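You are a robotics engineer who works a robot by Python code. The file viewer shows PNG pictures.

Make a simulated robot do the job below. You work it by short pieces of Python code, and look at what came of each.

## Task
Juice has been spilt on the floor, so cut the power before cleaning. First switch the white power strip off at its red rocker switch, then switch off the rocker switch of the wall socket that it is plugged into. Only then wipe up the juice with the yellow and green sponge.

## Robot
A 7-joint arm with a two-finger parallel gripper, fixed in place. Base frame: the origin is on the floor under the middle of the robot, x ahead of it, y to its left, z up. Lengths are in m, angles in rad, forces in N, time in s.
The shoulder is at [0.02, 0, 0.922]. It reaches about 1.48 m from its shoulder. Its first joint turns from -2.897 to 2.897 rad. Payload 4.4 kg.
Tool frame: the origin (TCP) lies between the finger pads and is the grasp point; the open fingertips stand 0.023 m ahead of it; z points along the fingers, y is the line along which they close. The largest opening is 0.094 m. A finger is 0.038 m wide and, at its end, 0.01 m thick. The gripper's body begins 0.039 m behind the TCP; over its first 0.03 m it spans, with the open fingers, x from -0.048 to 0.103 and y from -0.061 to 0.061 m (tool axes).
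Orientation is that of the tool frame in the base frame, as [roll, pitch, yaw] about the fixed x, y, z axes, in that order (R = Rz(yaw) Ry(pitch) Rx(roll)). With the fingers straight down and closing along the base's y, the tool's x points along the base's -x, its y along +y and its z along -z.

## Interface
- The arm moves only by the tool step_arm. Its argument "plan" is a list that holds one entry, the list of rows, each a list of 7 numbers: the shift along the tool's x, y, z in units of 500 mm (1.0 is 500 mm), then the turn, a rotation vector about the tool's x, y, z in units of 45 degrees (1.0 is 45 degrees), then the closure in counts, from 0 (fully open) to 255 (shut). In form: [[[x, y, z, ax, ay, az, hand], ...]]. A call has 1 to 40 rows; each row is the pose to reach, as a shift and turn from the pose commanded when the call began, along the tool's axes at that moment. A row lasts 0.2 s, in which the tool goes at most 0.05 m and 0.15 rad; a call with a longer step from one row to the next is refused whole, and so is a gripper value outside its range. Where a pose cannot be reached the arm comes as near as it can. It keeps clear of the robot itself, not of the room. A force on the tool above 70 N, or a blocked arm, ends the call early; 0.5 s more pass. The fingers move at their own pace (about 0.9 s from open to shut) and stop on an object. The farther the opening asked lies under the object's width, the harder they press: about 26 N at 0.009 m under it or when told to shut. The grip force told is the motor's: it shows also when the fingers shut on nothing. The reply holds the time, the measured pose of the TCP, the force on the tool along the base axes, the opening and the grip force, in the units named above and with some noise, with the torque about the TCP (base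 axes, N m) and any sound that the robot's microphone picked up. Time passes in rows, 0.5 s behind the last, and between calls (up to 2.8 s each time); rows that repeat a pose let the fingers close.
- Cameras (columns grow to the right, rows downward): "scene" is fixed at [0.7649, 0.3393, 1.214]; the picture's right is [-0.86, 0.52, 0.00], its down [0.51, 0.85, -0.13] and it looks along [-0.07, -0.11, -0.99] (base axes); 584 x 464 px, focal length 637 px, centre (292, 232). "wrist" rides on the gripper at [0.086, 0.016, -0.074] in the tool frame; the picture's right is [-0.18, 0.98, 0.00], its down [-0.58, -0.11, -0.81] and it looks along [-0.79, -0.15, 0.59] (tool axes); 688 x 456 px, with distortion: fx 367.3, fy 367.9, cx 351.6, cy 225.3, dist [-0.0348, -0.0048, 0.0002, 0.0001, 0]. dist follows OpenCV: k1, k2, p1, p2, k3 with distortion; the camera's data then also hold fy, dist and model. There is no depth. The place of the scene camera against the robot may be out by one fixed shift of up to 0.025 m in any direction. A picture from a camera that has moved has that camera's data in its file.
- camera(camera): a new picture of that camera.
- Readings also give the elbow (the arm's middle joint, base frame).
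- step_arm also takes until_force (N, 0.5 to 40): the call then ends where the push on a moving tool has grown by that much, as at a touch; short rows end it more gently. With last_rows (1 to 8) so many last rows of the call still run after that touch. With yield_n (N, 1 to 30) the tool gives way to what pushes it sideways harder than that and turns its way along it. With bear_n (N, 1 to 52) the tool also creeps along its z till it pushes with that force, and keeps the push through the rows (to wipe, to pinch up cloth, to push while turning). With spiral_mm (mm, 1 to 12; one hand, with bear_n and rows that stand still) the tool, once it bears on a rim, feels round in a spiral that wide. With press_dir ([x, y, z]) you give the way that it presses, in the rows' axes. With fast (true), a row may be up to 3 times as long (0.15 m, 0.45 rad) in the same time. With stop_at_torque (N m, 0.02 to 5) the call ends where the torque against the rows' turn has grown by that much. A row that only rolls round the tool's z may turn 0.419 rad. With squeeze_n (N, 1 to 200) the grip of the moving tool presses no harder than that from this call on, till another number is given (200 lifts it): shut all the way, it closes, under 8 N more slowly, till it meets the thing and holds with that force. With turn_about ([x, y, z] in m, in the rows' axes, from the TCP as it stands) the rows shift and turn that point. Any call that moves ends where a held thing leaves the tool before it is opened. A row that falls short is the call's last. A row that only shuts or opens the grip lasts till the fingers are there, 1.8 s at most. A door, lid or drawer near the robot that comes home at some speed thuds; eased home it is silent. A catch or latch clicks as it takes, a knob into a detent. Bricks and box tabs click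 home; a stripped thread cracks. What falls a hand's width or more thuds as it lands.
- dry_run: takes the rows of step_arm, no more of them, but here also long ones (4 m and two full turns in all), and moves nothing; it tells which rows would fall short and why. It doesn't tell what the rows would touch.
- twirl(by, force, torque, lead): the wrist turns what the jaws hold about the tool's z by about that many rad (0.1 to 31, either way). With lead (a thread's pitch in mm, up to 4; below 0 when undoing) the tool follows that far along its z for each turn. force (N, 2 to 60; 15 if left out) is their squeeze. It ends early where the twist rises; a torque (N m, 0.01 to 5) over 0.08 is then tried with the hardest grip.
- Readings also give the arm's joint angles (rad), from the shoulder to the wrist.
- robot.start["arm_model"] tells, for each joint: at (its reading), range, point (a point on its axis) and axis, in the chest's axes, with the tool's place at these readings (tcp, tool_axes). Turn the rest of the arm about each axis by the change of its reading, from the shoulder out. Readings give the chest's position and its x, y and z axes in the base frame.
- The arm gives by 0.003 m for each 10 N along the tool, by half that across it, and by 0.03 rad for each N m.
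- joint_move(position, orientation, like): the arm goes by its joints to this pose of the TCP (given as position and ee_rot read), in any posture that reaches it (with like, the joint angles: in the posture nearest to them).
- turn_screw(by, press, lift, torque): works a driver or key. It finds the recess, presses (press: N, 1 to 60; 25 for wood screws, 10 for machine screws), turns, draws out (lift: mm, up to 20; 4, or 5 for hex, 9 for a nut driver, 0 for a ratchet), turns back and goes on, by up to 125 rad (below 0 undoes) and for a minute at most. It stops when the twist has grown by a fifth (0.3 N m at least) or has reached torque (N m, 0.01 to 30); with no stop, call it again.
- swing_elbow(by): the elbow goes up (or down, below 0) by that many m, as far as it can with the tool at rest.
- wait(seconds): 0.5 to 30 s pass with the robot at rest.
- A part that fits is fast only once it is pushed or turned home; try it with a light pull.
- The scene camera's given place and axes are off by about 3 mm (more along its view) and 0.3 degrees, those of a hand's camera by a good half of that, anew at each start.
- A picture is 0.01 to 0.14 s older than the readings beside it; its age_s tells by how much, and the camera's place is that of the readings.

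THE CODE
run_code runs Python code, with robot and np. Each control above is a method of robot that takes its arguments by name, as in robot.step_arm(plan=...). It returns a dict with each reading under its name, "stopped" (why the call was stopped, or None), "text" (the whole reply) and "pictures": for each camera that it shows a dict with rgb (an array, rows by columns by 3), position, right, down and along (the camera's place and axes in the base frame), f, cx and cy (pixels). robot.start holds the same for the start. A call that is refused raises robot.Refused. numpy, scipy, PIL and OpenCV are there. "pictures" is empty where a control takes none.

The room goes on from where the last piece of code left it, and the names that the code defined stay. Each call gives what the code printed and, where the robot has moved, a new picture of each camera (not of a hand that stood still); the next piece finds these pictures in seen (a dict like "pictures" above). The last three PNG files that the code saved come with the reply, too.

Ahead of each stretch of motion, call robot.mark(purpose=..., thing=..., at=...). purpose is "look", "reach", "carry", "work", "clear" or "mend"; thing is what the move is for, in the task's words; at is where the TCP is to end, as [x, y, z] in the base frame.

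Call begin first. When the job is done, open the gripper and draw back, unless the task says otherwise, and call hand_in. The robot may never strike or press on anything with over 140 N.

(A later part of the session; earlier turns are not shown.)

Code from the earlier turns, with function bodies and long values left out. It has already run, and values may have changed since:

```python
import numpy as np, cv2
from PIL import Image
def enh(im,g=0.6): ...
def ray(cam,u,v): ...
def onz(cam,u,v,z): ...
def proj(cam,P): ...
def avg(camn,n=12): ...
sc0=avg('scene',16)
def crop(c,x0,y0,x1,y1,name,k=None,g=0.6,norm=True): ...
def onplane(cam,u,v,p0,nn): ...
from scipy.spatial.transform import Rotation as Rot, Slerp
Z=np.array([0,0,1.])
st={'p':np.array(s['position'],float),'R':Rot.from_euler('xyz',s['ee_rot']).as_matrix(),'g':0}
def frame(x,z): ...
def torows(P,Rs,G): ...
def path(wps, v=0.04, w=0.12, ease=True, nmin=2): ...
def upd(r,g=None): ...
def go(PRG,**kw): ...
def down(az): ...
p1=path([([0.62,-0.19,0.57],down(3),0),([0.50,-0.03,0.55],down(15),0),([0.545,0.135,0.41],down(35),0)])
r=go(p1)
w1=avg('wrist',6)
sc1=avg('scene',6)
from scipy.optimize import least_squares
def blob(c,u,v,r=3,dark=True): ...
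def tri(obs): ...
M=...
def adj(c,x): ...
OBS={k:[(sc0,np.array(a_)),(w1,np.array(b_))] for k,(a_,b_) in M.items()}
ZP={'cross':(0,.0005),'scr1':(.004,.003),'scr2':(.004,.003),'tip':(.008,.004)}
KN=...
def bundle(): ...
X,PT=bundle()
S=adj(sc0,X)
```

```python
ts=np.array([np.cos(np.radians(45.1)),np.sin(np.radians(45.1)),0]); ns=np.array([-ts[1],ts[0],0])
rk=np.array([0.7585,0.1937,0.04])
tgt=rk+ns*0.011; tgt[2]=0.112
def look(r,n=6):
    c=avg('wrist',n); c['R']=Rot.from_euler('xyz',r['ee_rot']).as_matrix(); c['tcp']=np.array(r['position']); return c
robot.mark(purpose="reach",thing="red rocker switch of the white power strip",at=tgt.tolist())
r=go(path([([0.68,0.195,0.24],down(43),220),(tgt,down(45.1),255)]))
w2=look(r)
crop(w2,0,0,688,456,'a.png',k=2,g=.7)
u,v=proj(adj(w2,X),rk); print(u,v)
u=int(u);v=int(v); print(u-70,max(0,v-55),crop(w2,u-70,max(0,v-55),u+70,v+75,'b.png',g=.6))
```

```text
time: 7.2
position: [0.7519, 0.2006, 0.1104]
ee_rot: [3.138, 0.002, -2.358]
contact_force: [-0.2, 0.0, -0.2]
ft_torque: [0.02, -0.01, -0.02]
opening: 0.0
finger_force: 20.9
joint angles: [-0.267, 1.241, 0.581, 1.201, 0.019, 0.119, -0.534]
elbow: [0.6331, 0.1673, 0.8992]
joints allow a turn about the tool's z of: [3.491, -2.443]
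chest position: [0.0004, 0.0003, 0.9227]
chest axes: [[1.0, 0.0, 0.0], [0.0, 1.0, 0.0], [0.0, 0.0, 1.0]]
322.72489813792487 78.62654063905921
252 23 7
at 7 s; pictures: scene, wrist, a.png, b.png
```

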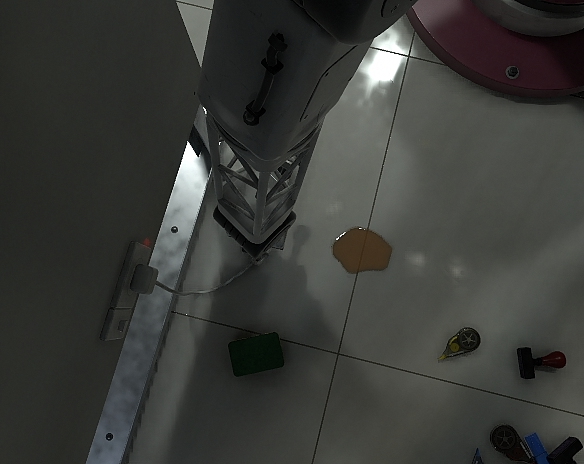

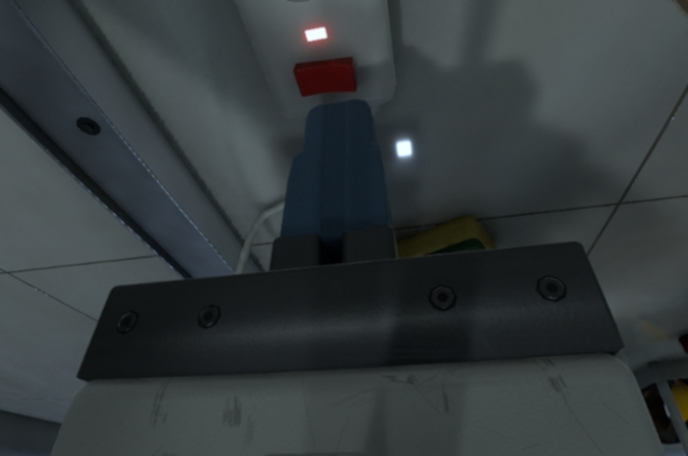

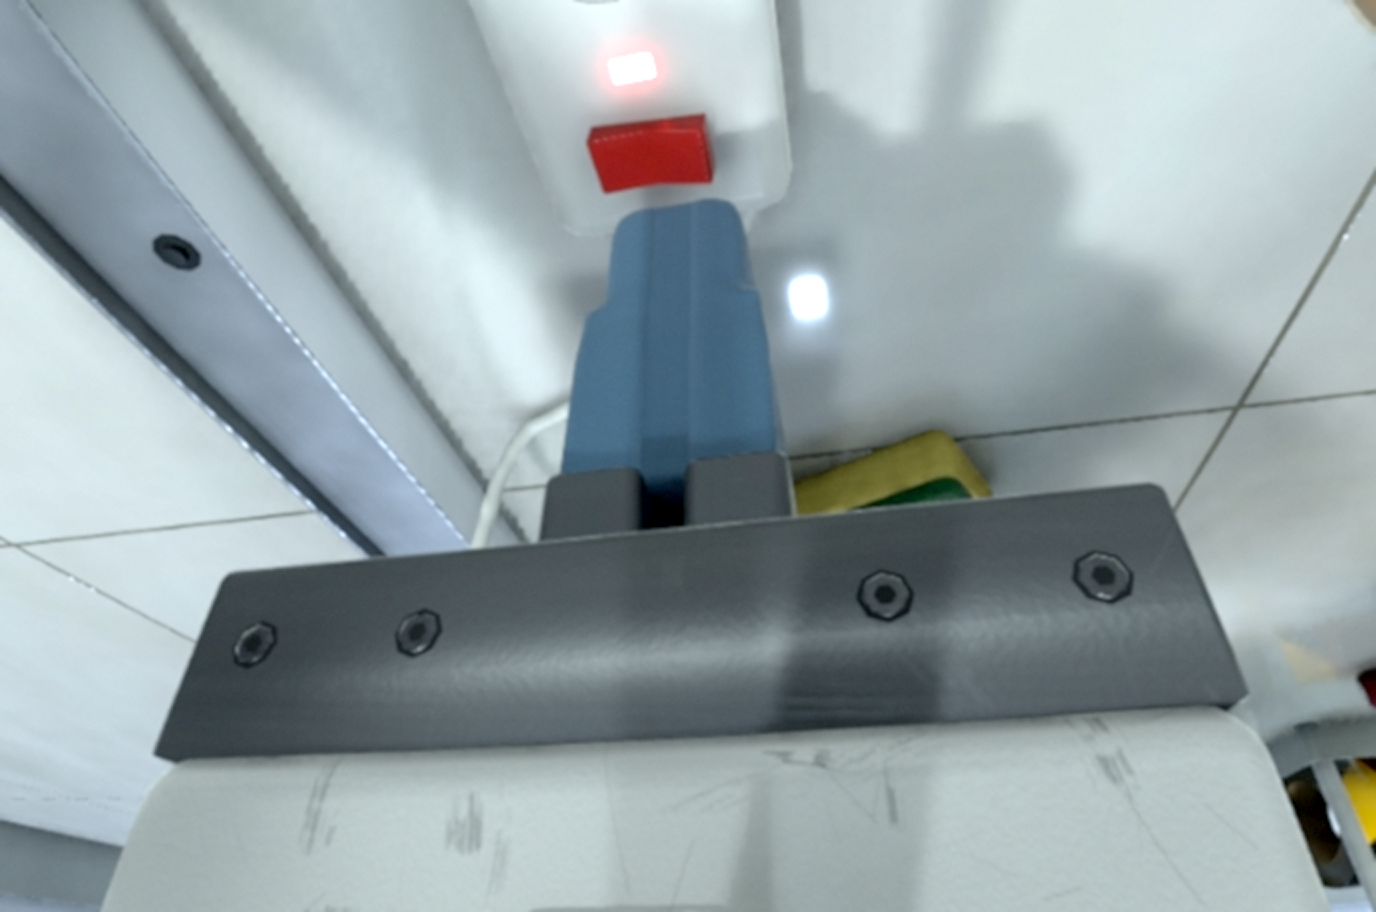

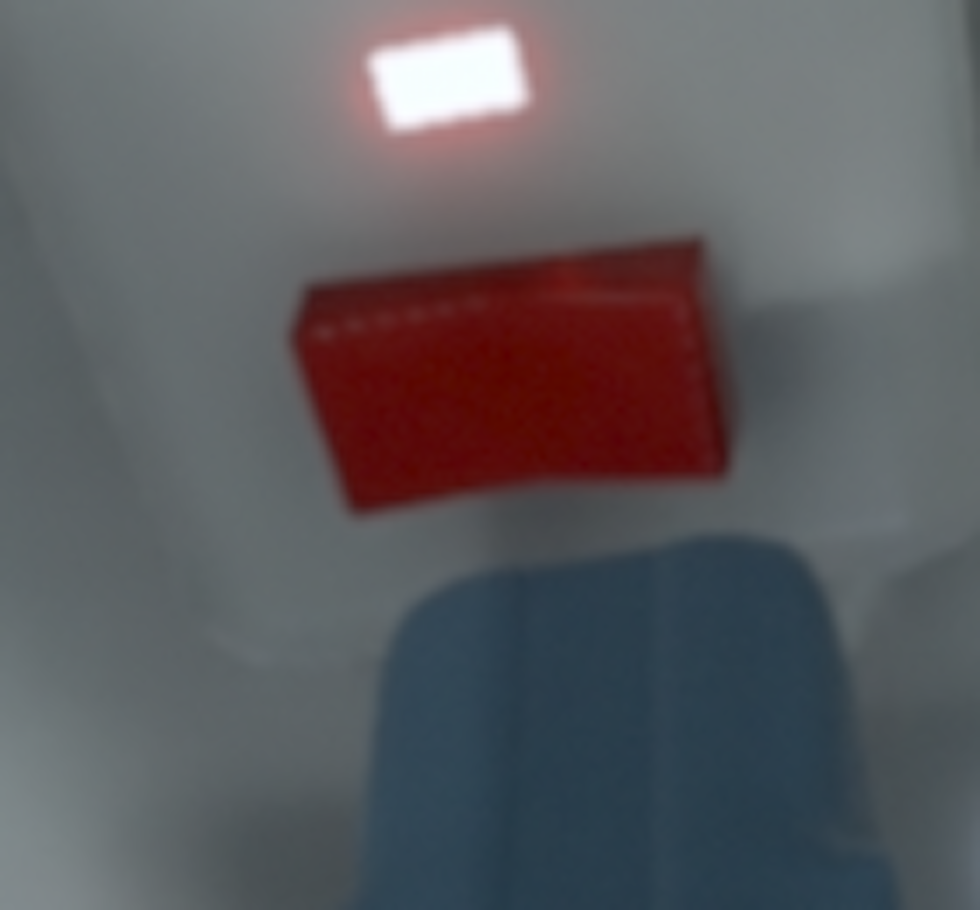

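```python
OBS['lamp'].append((w2,np.array([252+449/7-.43,23+79/7-.43])))
OBS['scr1'].append((w2,np.array([88.5,126.])))
OBS['cross'].append((w2,np.array([619,203.5])))
KN.append((w2,w2['tcp']+w2['R']@[.019,0,.023],(252+588/7,23+562/7),3))
X,PT=bundle(); S=adj(sc0,X); W=adj(w2,X)
f=lambda a,b:(252+a/7-.43,23+b/7-.43)
bl=onz(W,*f(308,286),PT['lamp'][2]); br=onz(W,*f(702,238),PT['lamp'][2]); print(bl,br,(bl-rk)@ns,(br-rk)@ns,(bl-rk)@ts,(br-rk)@ts)
for nm,q in dict(L=(298,338),M=(520,293),R=(700,298)).items():
    P=onplane(W,*f(*q),(bl+br)/2,ts); print(nm,P[2],(P-rk)@ns)
for nm,q in dict(L=(353,516),M=(530,480),R=(728,477)).items():
    P=onplane(W,*f(*q),(bl+br)/2+ts*0.013,ts); print(nm,P[2],(P-rk)@ns)
print((w2['tcp']-rk)@ns,(w2['tcp']-rk)@ts)
w2b=avg('wrist',20)
a_=w2b['rgb'][45:105,280:370,0]; a_=np.clip((a_-40)/(90-40),0,1)
Image.fromarray((255*cv2.resize(a_,None,fx=12,fy=12,interpolation=cv2.INTER_CUBIC).clip(0,1)).astype(np.uint8)).save('a.png')
```

```text
cost 6.86154250928028 [ 0.0126  0.0089 -0.0045  0.0029  0.0007  0.0009 -0.0002  0.0015 -0.
 -0.0027  0.0005 -0.0019]
h1 [0.7298 0.1656 0.0364] [array([-0.1, -0. ]), array([ 0.1, -0. ])]
h2 [0.7167 0.1522 0.0359] [array([-0., -0.]), array([ 0., -0.])]
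h3 [0.6924 0.1281 0.0363] [array([-0., -0.]), array([ 0.1, -0. ])]
h4 [0.6791 0.1146 0.0364] [array([0., 0.]), array([-0.,  0.])]
scr1 [0.8887 0.0987 0.0022] [array([0.1, 0.2]), array([ 0.3, -0.2]), array([-0.3,  0.1])]
scr2 [1.178  0.3693 0.0042] [array([0., 0.]), array([-0.2, -0. ])]
bscr [0.737  0.0205 0.3592] [array([-0.1, -0.3]), array([ 0.4, -0. ])]
corner [ 0.712  -0.0034  0.3108] [array([0. , 0.1]), array([-0.1,  0. ])]
cross [ 0.7407  0.4585 -0.0002] [array([-0.4, -0.1]), array([ 0.2, -0.1]), array([0.3, 0.3])]
tip [0.586  0.5616 0.0087] [array([ 0.2, -0. ]), array([-0.4,  0. ])]
lamp [0.7459 0.182  0.0357] [array([0.2, 0.1]), array([ 0.2, -0.3]), array([-0.2,  0.1])]
[0.7617 0.1813 0.0357] [0.7456 0.1996 0.0357] -0.011047429025419804 0.013316229682263796 -0.006534635008660422 -0.004929881346217851
L 0.0400754939952869 -0.011532086044508505
M 0.03965196014338121 0.0023300274532636494
R 0.04381737676747727 0.01331139180004868
L 0.03952456129082385 -0.012035335046003919
M 0.03895166519058099 -0.00026040447545259786
R 0.04232073105710124 0.01262879483251306
0.009545556766664739 0.00022879251381998942
at 7 s; pictures: a.png
```

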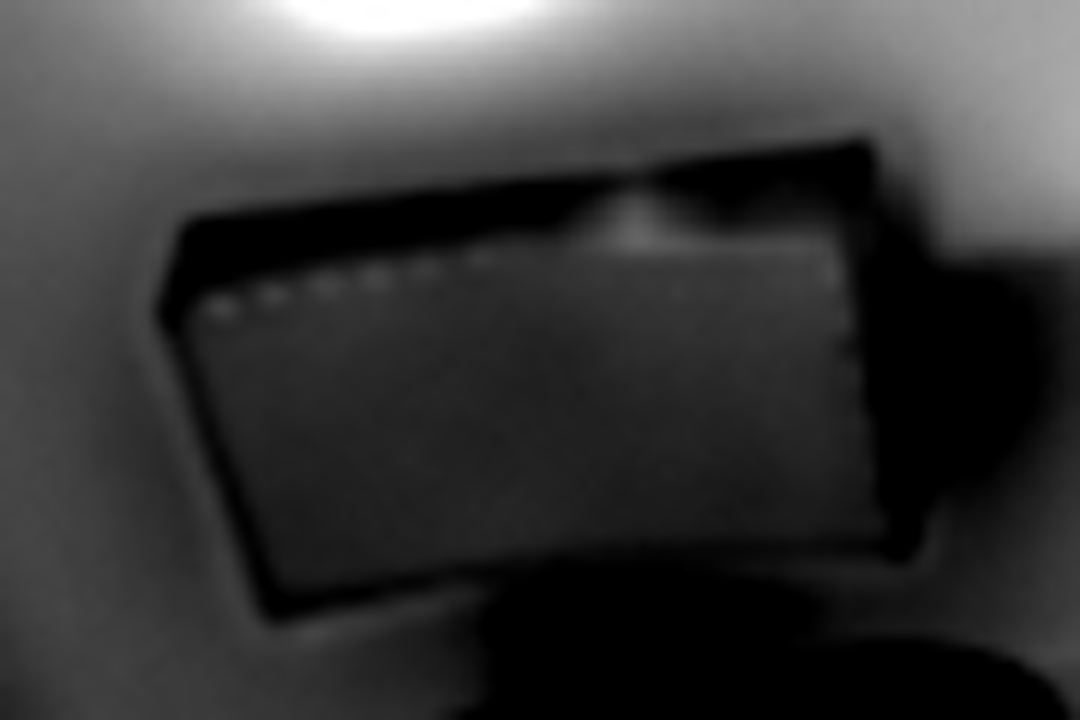

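```python
q=rk+ns*0.013
robot.mark(purpose="work",thing="red rocker switch of the white power strip",at=[float(q[0]),float(q[1]),0.062])
zs=list(np.linspace(0.107,0.072,8))+list(np.arange(0.070,0.0585,-0.0015))+[0.07,0.095,0.11]
P=[np.array([q[0],q[1],z]) for z in zs]
r=go((P,[st['R']]*len(P),[255]*len(P)),until_force=8,last_rows=3)
print(r['stopped'])
```

```text
time: 11.8
position: [0.7492, 0.2006, 0.114]
ee_rot: [3.138, 0.002, -2.358]
contact_force: [0.2, -0.5, -0.2]
ft_torque: [0.02, 0.03, 0.01]
opening: 0.0
finger_force: 20.9
joint angles: [-0.269, 1.229, 0.59, 1.204, 0.017, 0.117, -0.532]
elbow: [0.6288, 0.167, 0.9046]
joints allow a turn about the tool's z of: [3.491, -2.443]
a touch in row 16; it went on from row 17
chest position: [0.0004, 0.0003, 0.9227]
chest axes: [[1.0, 0.0, 0.0], [0.0, 1.0, 0.0], [0.0, 0.0, 1.0]]
heard: click
None
at 12 s; pictures: scene, wrist
```

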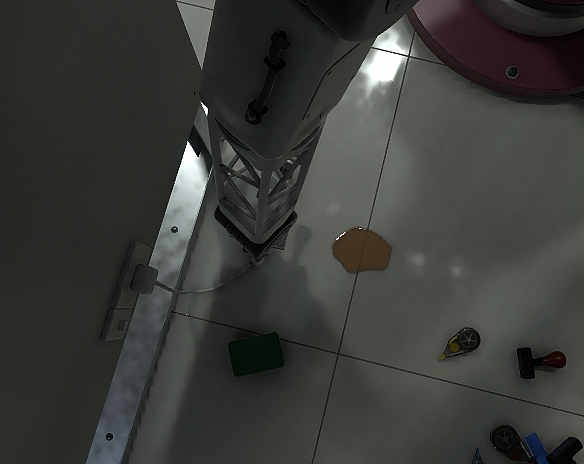

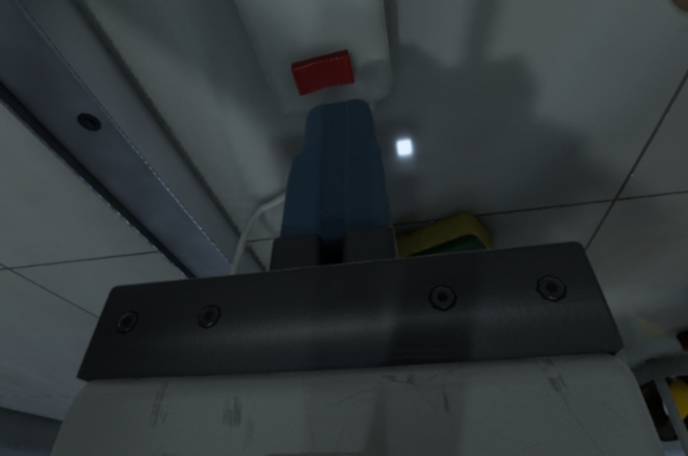

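```python
st['p']=np.array([q[0],q[1],r['position'][2]+0.0016])
w3=look(r)
c0=PT['corner']; b0=onz(S,86,463,c0[2]); t=(b0-c0)/np.linalg.norm(b0-c0); n=np.array([-t[1],t[0],0]); print(t,np.degrees(np.arctan2(t[1],t[0])),(PT['scr2']-PT['scr1'])/np.linalg.norm(PT['scr2']-PT['scr1']),(PT['bscr']-c0)@n)
g=lambda a,b:(90+a/8-.44,230+b/8-.44)
for nm,(uv,off) in dict(ptopwall=(g(328,88),0),ptop=(g(368,92),.009),pbot=(g(490,152),.009),p2wall=(g(78,872),0),p2top=(g(122,886),.009),p2bot=(g(268,865),.009),divtop=(g(200,622),.009),divbot=(g(345,622),.009),r1=(g(238,725),.009),r2=(g(218,795),.009),r3=(g(300,720),.009),rtop=(g(272,770),.016),plug=(g(350,375),.009)).items():
    P=onplane(S,*uv,c0+n*off,n); print(nm,P,round((P-c0)@t,4))
```

```text
[0.7299 0.6836 0.    ] 43.12288076726002 [0.7303 0.6832 0.005 ] 0.0003408528437879536
ptopwall [0.9    0.1727 0.4363] 0.2576
ptop [0.8934 0.1788 0.4474] 0.257
pbot [0.8938 0.1792 0.3624] 0.2575
p2wall [0.9896 0.2566 0.4363] 0.3803
p2top [0.9829 0.2626 0.444 ] 0.3796
p2bot [0.9829 0.2627 0.361 ] 0.3797
divtop [0.9534 0.2351 0.4472] 0.3393
divbot [0.9529 0.2345 0.3606] 0.3385
r1 [0.9653 0.2461 0.4074] 0.3555
r2 [0.9735 0.2538 0.4061] 0.3667
r3 [0.965  0.2459 0.3699] 0.3551
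rtop [0.9643 0.2548 0.4065] 0.3607
plug [0.9239 0.2074 0.4065] 0.2988
at 12 s; pictures: none, as the robot has not moved
```

```python
wr=c0+t*0.36+n*0.012; wr[2]=0.40
def wallR(dn): return frame(-t,-n*np.cos(np.radians(dn))-Z*np.sin(np.radians(dn)))
Rw=wallR(12)
pre=wr-Rw[:,2]*0.075
pp=path([([0.795,0.29,0.285],wallR(52),255),(pre,Rw,255)])
print(pre,[round((p-c0)@n,3) for p in pp[0]])
d=robot.dry_run(plan=[torows(*pp)]); print(d['text'])
if 'every row' in d['text']:
    robot.mark(purpose="reach",thing="rocker switch of the wall socket",at=pre.tolist())
    r=go(pp); w4=look(r,12)
    crop(w4,0,0,688,456,'a.png',k=2,g=.7); crop(w4,260,10,400,140,'b.png',g=1)
```

```text
[0.9164 0.305  0.4156] [np.float64(0.128), np.float64(0.135), np.float64(0.144), np.float64(0.151), np.float64(0.156), np.float64(0.158), np.float64(0.157), np.float64(0.151), np.float64(0.143), np.float64(0.131), np.float64(0.117), np.float64(0.102), np.float64(0.091), np.float64(0.085)]
every row is in reach
time: 15.2
position: [0.9191, 0.307, 0.4162]
ee_rot: [-1.785, 0.004, -2.389]
contact_force: [1.0, 0.1, -0.4]
ft_torque: [0.01, -0.01, -0.02]
opening: 0.0
finger_force: 20.4
joint angles: [-0.506, 0.808, 1.239, 0.539, -1.667, 1.262, 1.011]
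elbow: [0.4764, 0.2508, 0.9593]
joints allow a turn about the tool's z of: [2.094, -4.189]
chest position: [0.0004, 0.0003, 0.9227]
chest axes: [[1.0, 0.0, 0.0], [0.0, 1.0, 0.0], [0.0, 0.0, 1.0]]
at 15 s; pictures: scene, wrist, a.png, b.png
```

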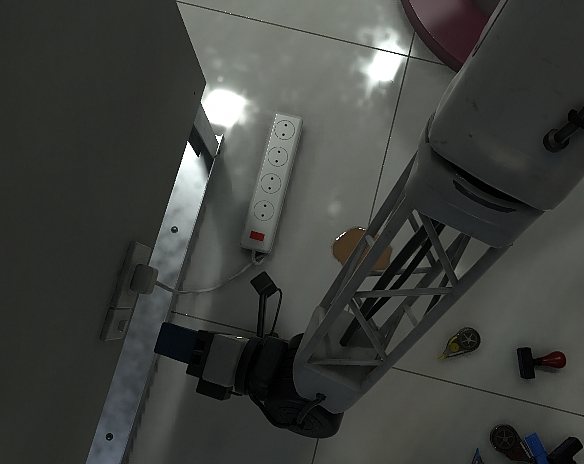

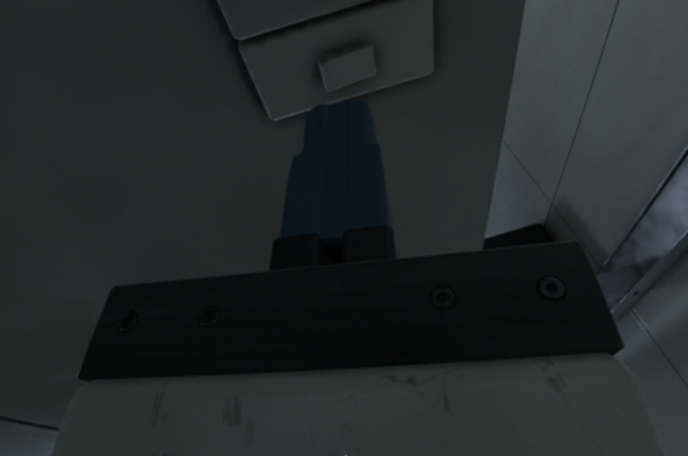

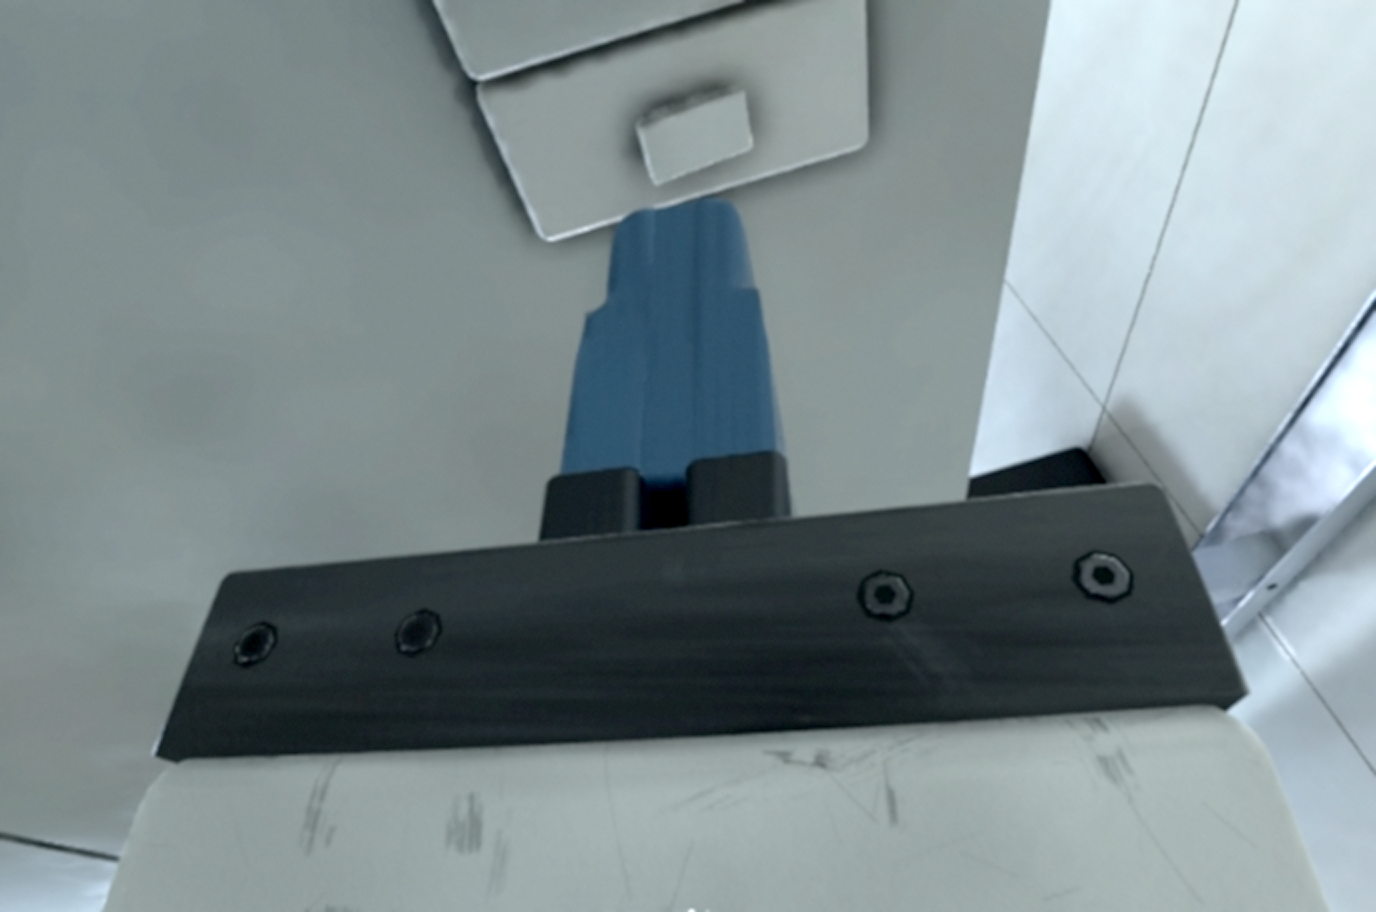

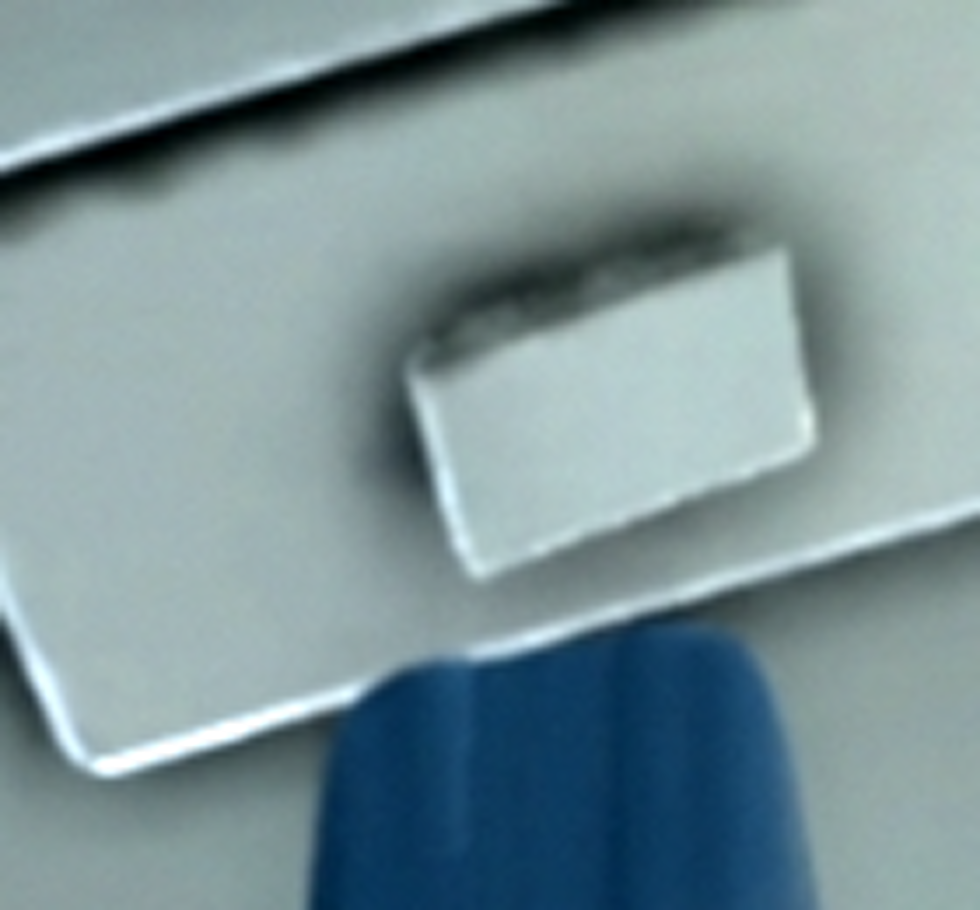

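```python
sc4=avg('scene',12)
h=lambda a,b:(260+a/7-.43,10+b/7-.43)
W=adj(w4,X)
def wc(P): return np.round([(P-c0)@t,(P-c0)@n,P[2]],4)
for nm,(a_,b_) in dict(p2top=(g(122,888),(272,121)),p2bot=(g(268,868),(434,73)),divtop=(g(205,622),(237.5,41.5))).items():
    P,e=tri([(S,np.array(a_)),(W,np.array(b_))]); print(nm,wc(P),e)
# board's bottom edge in wrist
for uv in ((525,0),(485,238)):
    print('edge',wc(onplane(W,*uv,c0,n)))
for off in (.007,.009,.012,.015):
    print(off,[wc(onplane(W,*h(*q_),c0+n*off,n)) for q_ in ((410,378),(787,248),(478,582),(817,448))])
print('plate',[wc(onplane(W,*uv,c0+n*.008,n)) for uv in ((272,121),(434,73),(237.5,41.5),(433,0))])
print('tcp',wc(w4['tcp']),wc(st['p']))
for x in (-.019,.019):
    print(proj(S,w4['tcp']+w4['R']@[x,0,.023]))
print(crop(sc4,95,300,175,370,'a.png',g=.7))
```

```text
p2top [0.3801 0.0074 0.4386] [array([-0.1, -0.4]), array([0.4, 1.1])]
p2bot [0.38   0.0078 0.3572] [array([-0.2, -0.5]), array([0.4, 1.5])]
divtop [0.3396 0.0074 0.4384] [array([0., 0.]), array([-0.,  0.])]
edge [0.3605 0.     0.3107]
edge [0.5563 0.     0.31  ]
0.007 [array([0.3586, 0.007 , 0.4097]), array([0.3575, 0.007 , 0.3849]), array([0.3737, 0.007 , 0.4089]), array([0.3713, 0.007 , 0.3849])]
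0.009 [array([0.3575, 0.009 , 0.4097]), array([0.3564, 0.009 , 0.3852]), array([0.3725, 0.009 , 0.409 ]), array([0.3701, 0.009 , 0.3852])]
0.012 [array([0.3559, 0.012 , 0.4097]), array([0.3549, 0.012 , 0.3858]), array([0.3706, 0.012 , 0.409 ]), array([0.3683, 0.012 , 0.3858])]
0.015 [array([0.3543, 0.015 , 0.4098]), array([0.3533, 0.015 , 0.3863]), array([0.3687, 0.015 , 0.4091]), array([0.3664, 0.015 , 0.3863])]
plate [array([0.379 , 0.008 , 0.4385]), array([0.379 , 0.008 , 0.3574]), array([0.3394, 0.008 , 0.4383]), array([0.3457, 0.008 , 0.3573])]
tcp [0.3634 0.085  0.4162] [0.36   0.0854 0.4156]
[153.1204 353.4573]
[162.3597 323.4875]
12
at 15 s; pictures: a.png
```

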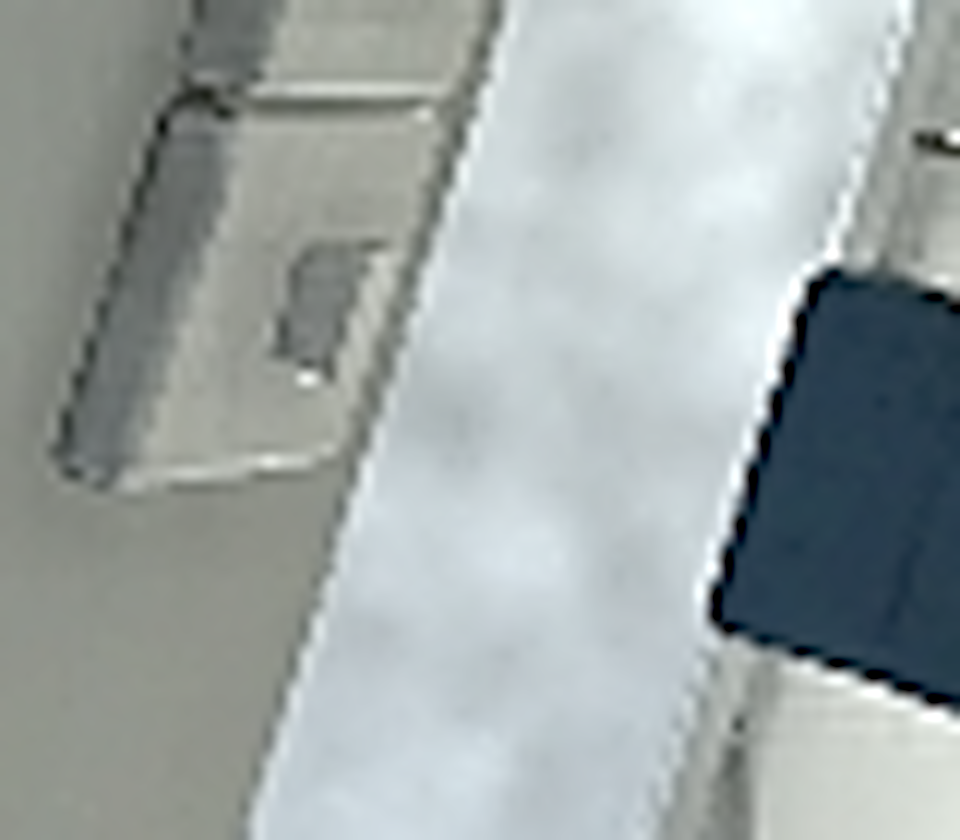

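```python
def wp(a_,b_,z): 
    p=c0+t*a_+n*b_; p[2]=z; return p
robot.mark(purpose="work",thing="rocker switch of the wall socket",at=wp(.358,.035,.412).tolist())
e1=wp(.358,.045,.412)
P=[st['p']+(e1-st['p'])*k/8 for k in range(1,9)]+[wp(.358,b_,.412) for b_ in np.arange(.043,.0305,-.0015)]+[wp(.358,.042,.412),wp(.358,.067,.413),wp(.358,.082,.414)]
r=go((P,[st['R']]*len(P),[255]*len(P)),until_force=8,last_rows=3)
w5=look(r,12); sc5=avg('scene',12)
crop(sc5,95,300,175,370,'a.png',g=.7); crop(w5,260,10,400,140,'b.png',g=1); print(wc(w5['tcp']))
```

```text
time: 20.1
position: [0.9121, 0.3046, 0.4114]
ee_rot: [-1.785, 0.004, -2.389]
contact_force: [0.4, 0.4, -0.5]
ft_torque: [0.02, 0.0, 0.02]
opening: 0.0
finger_force: 20.9
joint angles: [-0.508, 0.806, 1.239, 0.553, -1.67, 1.262, 1.021]
elbow: [0.4754, 0.252, 0.9577]
joints allow a turn about the tool's z of: [2.094, -4.189]
a touch in row 17; it went on from row 18
chest position: [0.0004, 0.0003, 0.9227]
chest axes: [[1.0, 0.0, 0.0], [0.0, 1.0, 0.0], [0.0, 0.0, 1.0]]
heard: click
[0.3566 0.088  0.4114]
at 20 s; pictures: scene, wrist, a.png, b.png
```

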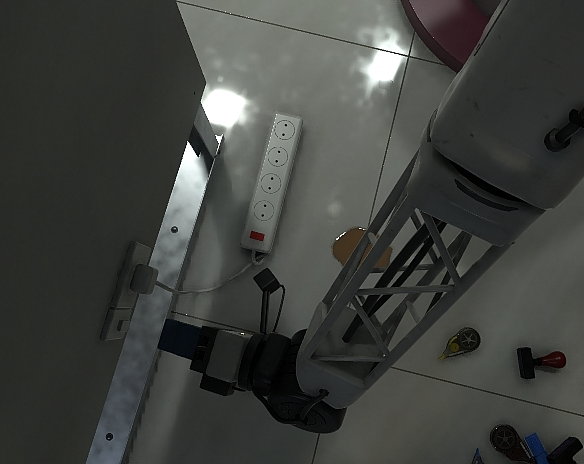

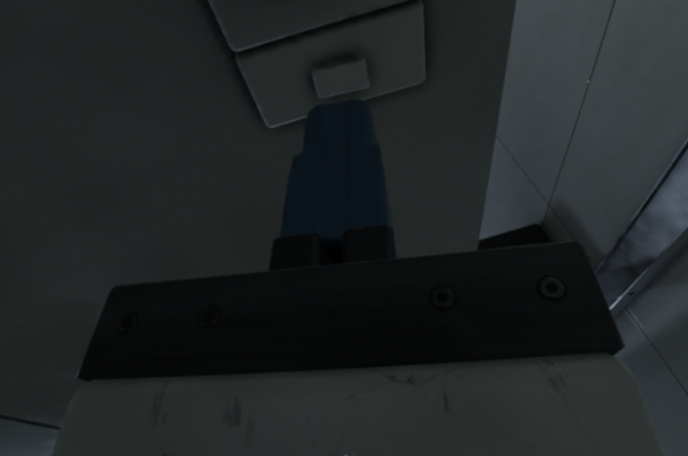

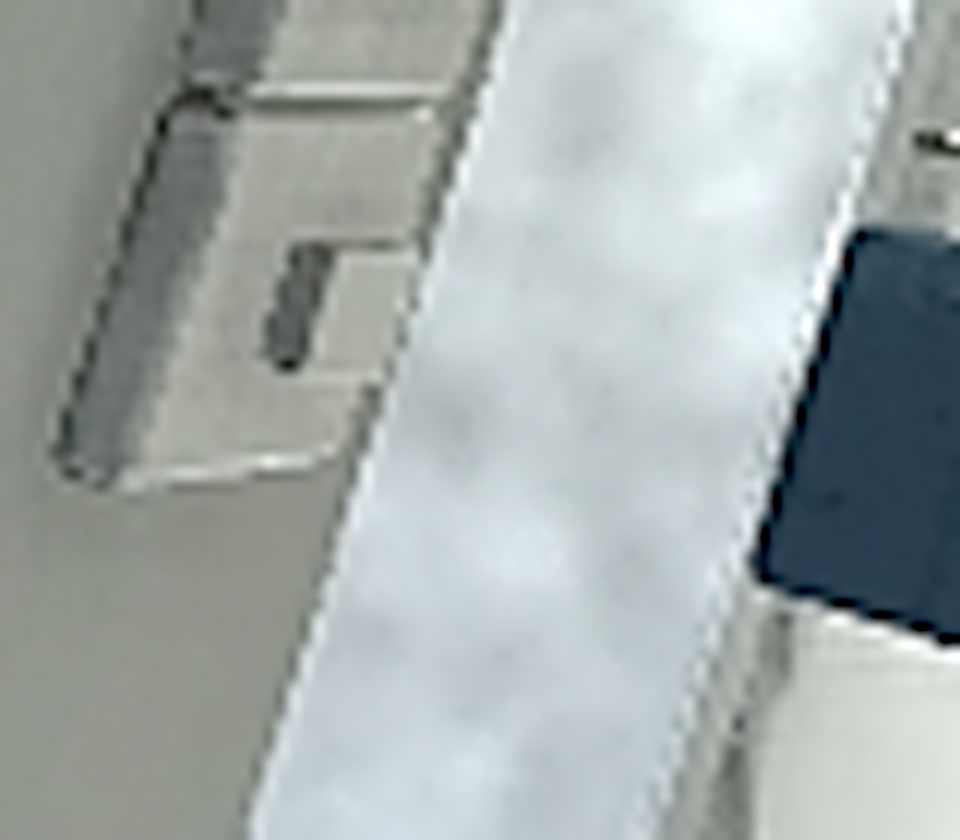

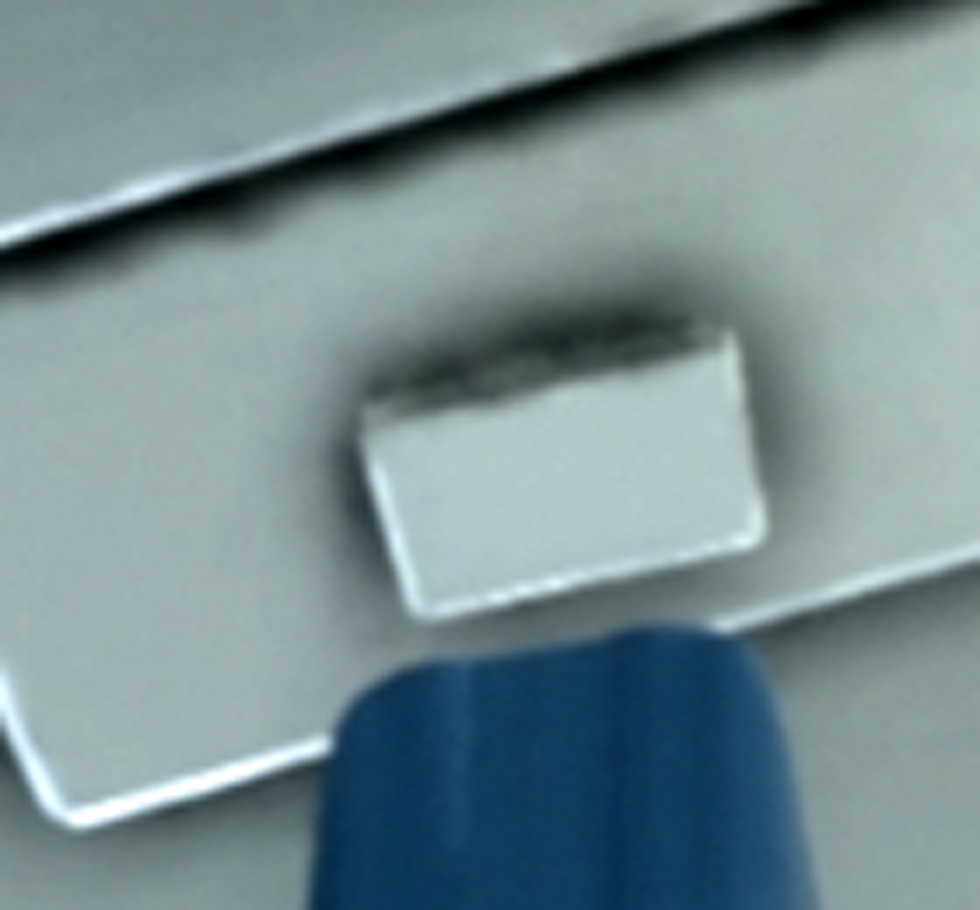

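```python
st['p']=wp(.358,.088,.412)
def ortho(c,cx,cy,half,z,res=0.0005):
    k=int(2*half/res); xs=cx-half+res*np.arange(k); ys=cy+half-res*np.arange(k)
    XX,YY=np.meshgrid(xs,ys); Q=np.stack([XX,YY,np.full_like(XX,z)],-1).reshape(-1,3)
    uv=proj(c,Q); return cv2.remap(c['rgb'].astype(np.float32),uv[0].reshape(k,k).astype(np.float32),uv[1].reshape(k,k).astype(np.float32),cv2.INTER_LINEAR),XX,YY
W1=adj(w1,X)
for z in (.026,.03,.034):
  for c in (S,W1):
    o,XX,YY=ortho(c,.87,.38,.08,z); m=(o[...,1]>1.6*o[...,0])
    m=cv2.morphologyEx(m.astype(np.uint8),cv2.MORPH_OPEN,np.ones((5,5)))>0
    print(z,cv2.minAreaRect((np.stack([XX[m],YY[m]],1)*1000).astype(np.float32)))
o,XX,YY=ortho(S,.6,.315,.12,0); m=(o[...,0]>1.3*o[...,2])
SP=np.stack([XX[m],YY[m]],1); print(SP.mean(0),m.sum()*.25/100,'cm2',cv2.minAreaRect((SP*1000).astype(np.float32)))
for az in range(-90,91,15):
    e=np.array([np.cos(np.radians(az)),np.sin(np.radians(az))]); d=(SP-SP.mean(0))@e; print(az,d.min().round(3),d.max().round(3))
o,_,_=ortho(S,.68,.33,.3,0,.0006); Image.fromarray(enh(o.clip(0,255))).save('a.png')
```

```text
0.026 ((870.5250854492188, 378.3250732421875), (65.77537536621094, 93.76152038574219), 71.56504821777344)
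0.026 ((873.175048828125, 381.02496337890625), (65.93348693847656, 93.91963958740234), 71.56504821777344)
0.03 ((870.14892578125, 378.1997985839844), (65.71420288085938, 93.42637634277344), 71.38430786132812)
0.03 ((869.60009765625, 378.54998779296875), (65.301025390625, 93.12906646728516), 71.56504821777344)
0.034 ((869.9332885742188, 378.10662841796875), (65.39996337890625, 93.08721160888672), 71.38430786132812)
0.034 ((866.0033569335938, 376.13043212890625), (64.80743408203125, 92.43028259277344), 71.79151916503906)
[0.601  0.3166] 72.98 cm2 ((650.4522094726562, 341.920654296875), (198.08444213867188, 108.4386215209961), 25.502626419067383)
-90 -0.117 0.047
-75 -0.083 0.05
-60 -0.056 0.054
-45 -0.055 0.057
-30 -0.057 0.057
-15 -0.056 0.081
0 -0.052 0.115
15 -0.045 0.142
30 -0.043 0.158
45 -0.044 0.164
60 -0.045 0.159
75 -0.047 0.143
90 -0.047 0.117
at 20 s; pictures: a.png
```

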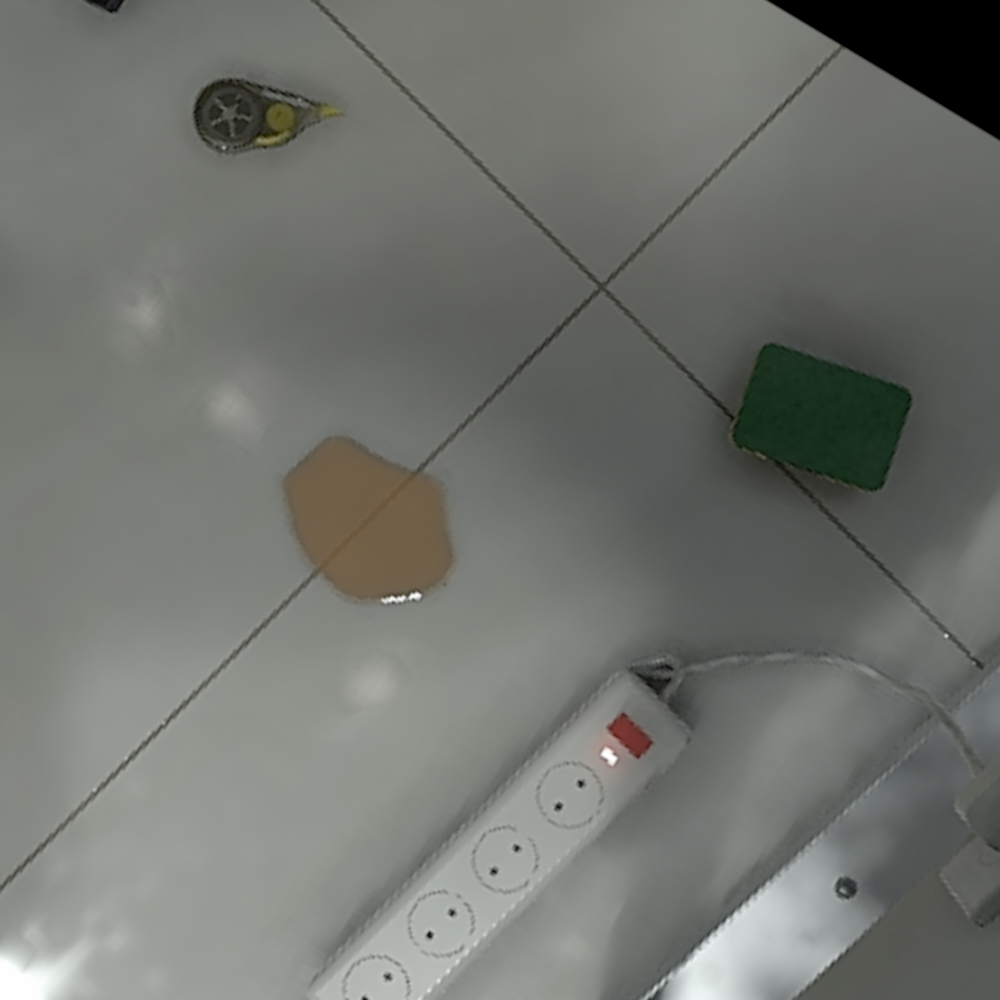

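```python
nl,lab,stt,_=cv2.connectedComponentsWithStats(m.astype(np.uint8)); mm=lab==(1+np.argmax(stt[1:,4])); SP=np.stack([XX[mm],YY[mm]],1)
sp=np.array([0.870,0.3783,0.034]); Rs_=down(-18.5)
Rm=Slerp([0,1],Rot.from_matrix([st['R'],Rs_]))(0.5).as_matrix()
pp=path([([0.878,0.36,0.27],Rm,110),([sp[0],sp[1],0.12],Rs_,0),([sp[0],sp[1],0.07],Rs_,0),(sp,Rs_,0)],v=0.035)
print(pp[0][-6:])
d=robot.dry_run(plan=[torows(*pp)]); print(d['text'])
if 'every row' in d['text']:
    robot.mark(purpose="reach",thing="yellow and green sponge",at=sp.tolist())
    r=go(pp); w6=look(r); crop(w6,0,0,688,456,'a.png',k=2,g=.7)
```

```text
[[0.8702 0.3774 0.1623]
 [0.87   0.3781 0.1355]
 [0.87   0.3784 0.1041]
 [0.87   0.3783 0.07  ]
 [0.87   0.3783 0.0457]
 [0.87   0.3783 0.034 ]]
every row is in reach
time: 24.2
position: [0.8727, 0.3783, 0.0333]
ee_rot: [-3.138, -0.001, 2.82]
contact_force: [0.3, 0.1, 0.7]
ft_torque: [-0.01, 0.01, -0.02]
opening: 0.0939
finger_force: 0.0
joint angles: [-0.417, 1.431, 0.827, 0.33, -0.002, 0.555, 0.738]
elbow: [0.5359, 0.2276, 0.7175]
joints allow a turn about the tool's z of: [2.269, -3.665]
chest position: [0.0004, 0.0003, 0.9227]
chest axes: [[1.0, 0.0, 0.0], [0.0, 1.0, 0.0], [0.0, 0.0, 1.0]]
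at 24 s; pictures: scene, wrist, a.png
```

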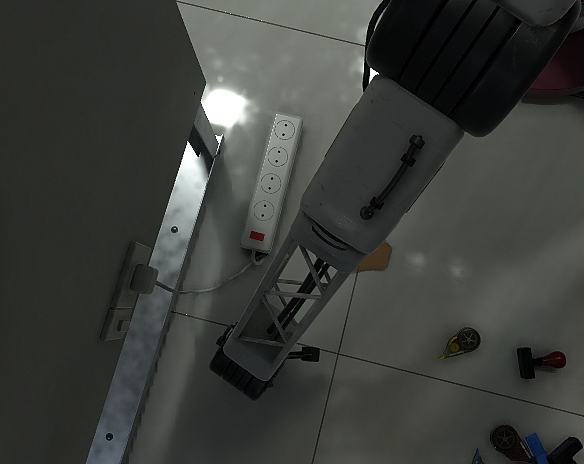

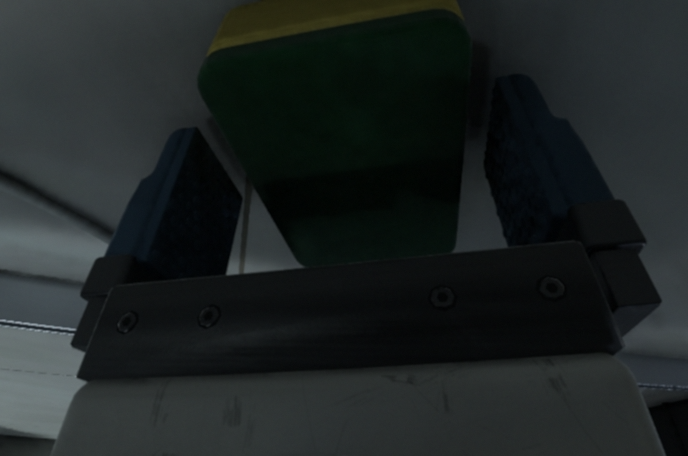

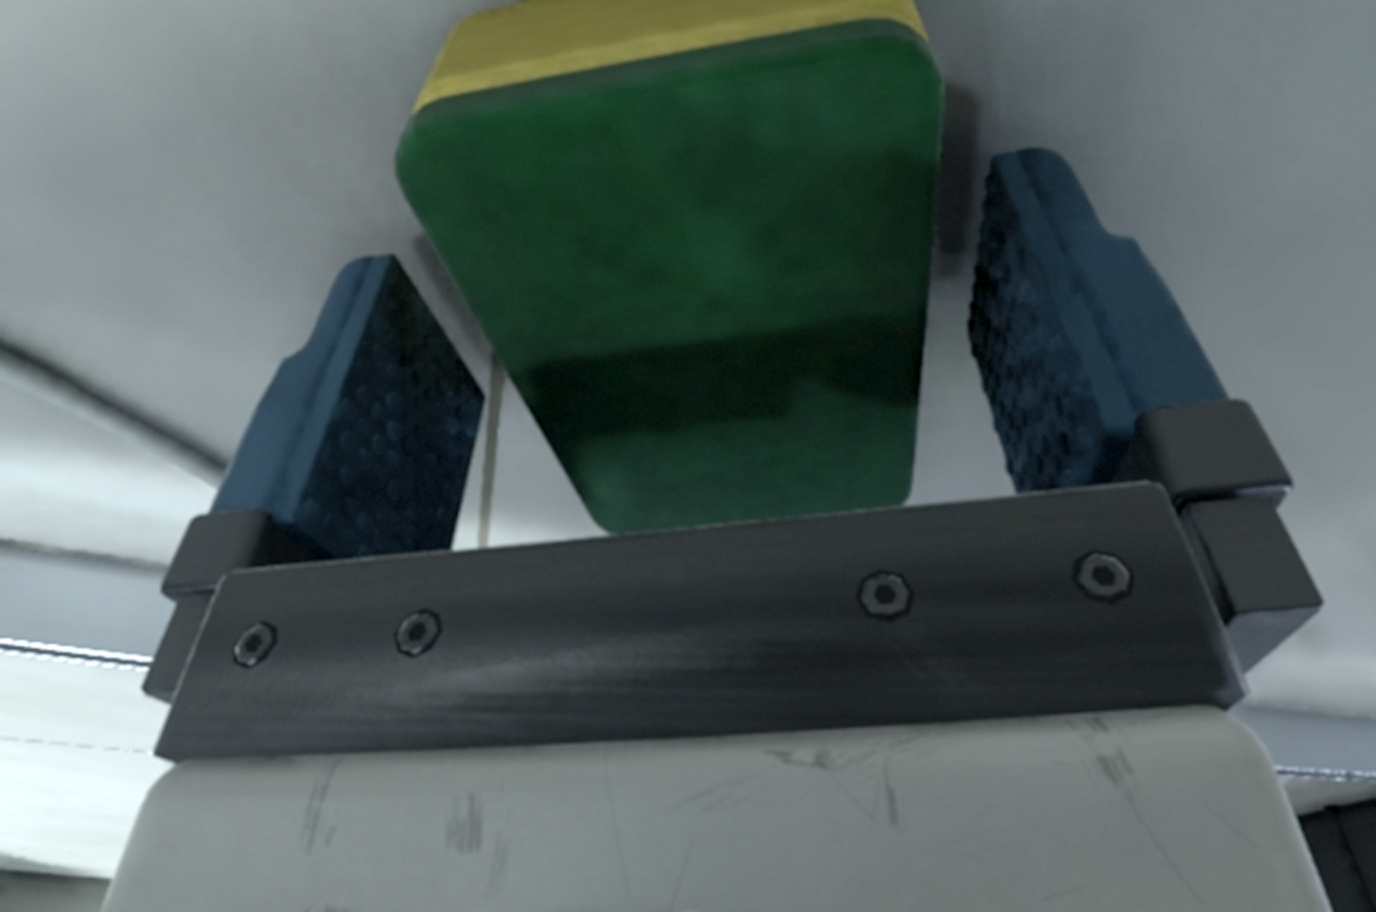

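```python
r=go(([st['p']],[st['R']],[255]),squeeze_n=16)
C=SP.mean(0); print(C)
for az in (-45,-18.5,0,15,28,45,71.5,90):
    e=np.array([np.cos(np.radians(az)),np.sin(np.radians(az))]); d=(SP-C)@e; print(az,d.min().round(3),d.max().round(3))
```

```text
time: 27.3
position: [0.8723, 0.3779, 0.0338]
ee_rot: [-3.138, -0.001, 2.821]
contact_force: [0.0, -0.6, -0.2]
mean force: [0.02, 0.02, 0.34]
ft_torque: [0.01, 0.0, 0.03]
opening: 0.0402
finger_force: 10.4
joint angles: [-0.417, 1.429, 0.829, 0.333, -0.002, 0.553, 0.738]
elbow: [0.5359, 0.2257, 0.7179]
joints allow a turn about the tool's z of: [2.269, -3.665]
chest position: [0.0004, 0.0003, 0.9227]
chest axes: [[1.0, 0.0, 0.0], [0.0, 1.0, 0.0], [0.0, 0.0, 1.0]]
[0.601  0.3166]
-45 -0.055 0.057
-18.5 -0.056 0.056
0 -0.052 0.051
15 -0.045 0.048
28 -0.043 0.048
45 -0.044 0.046
71.5 -0.047 0.043
90 -0.047 0.051
at 27 s; pictures: scene, wrist
```

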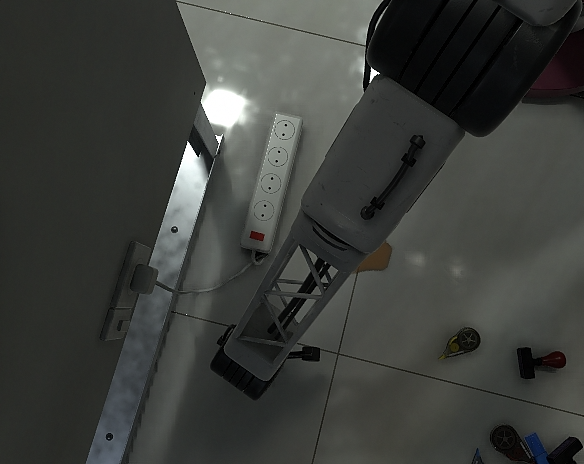

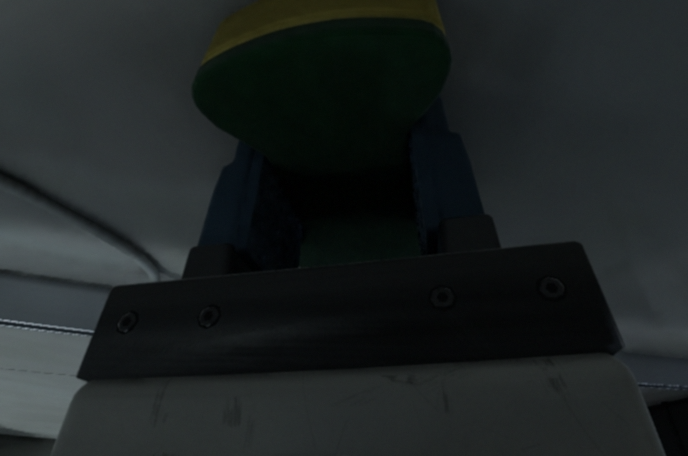

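```python
rr=robot.camera(camera='wrist'); print(rr['text'])
w7=look(r); crop(w7,0,0,688,456,'a.png',k=2,g=.6)
```

```text
taken
at 27 s; pictures: a.png
```

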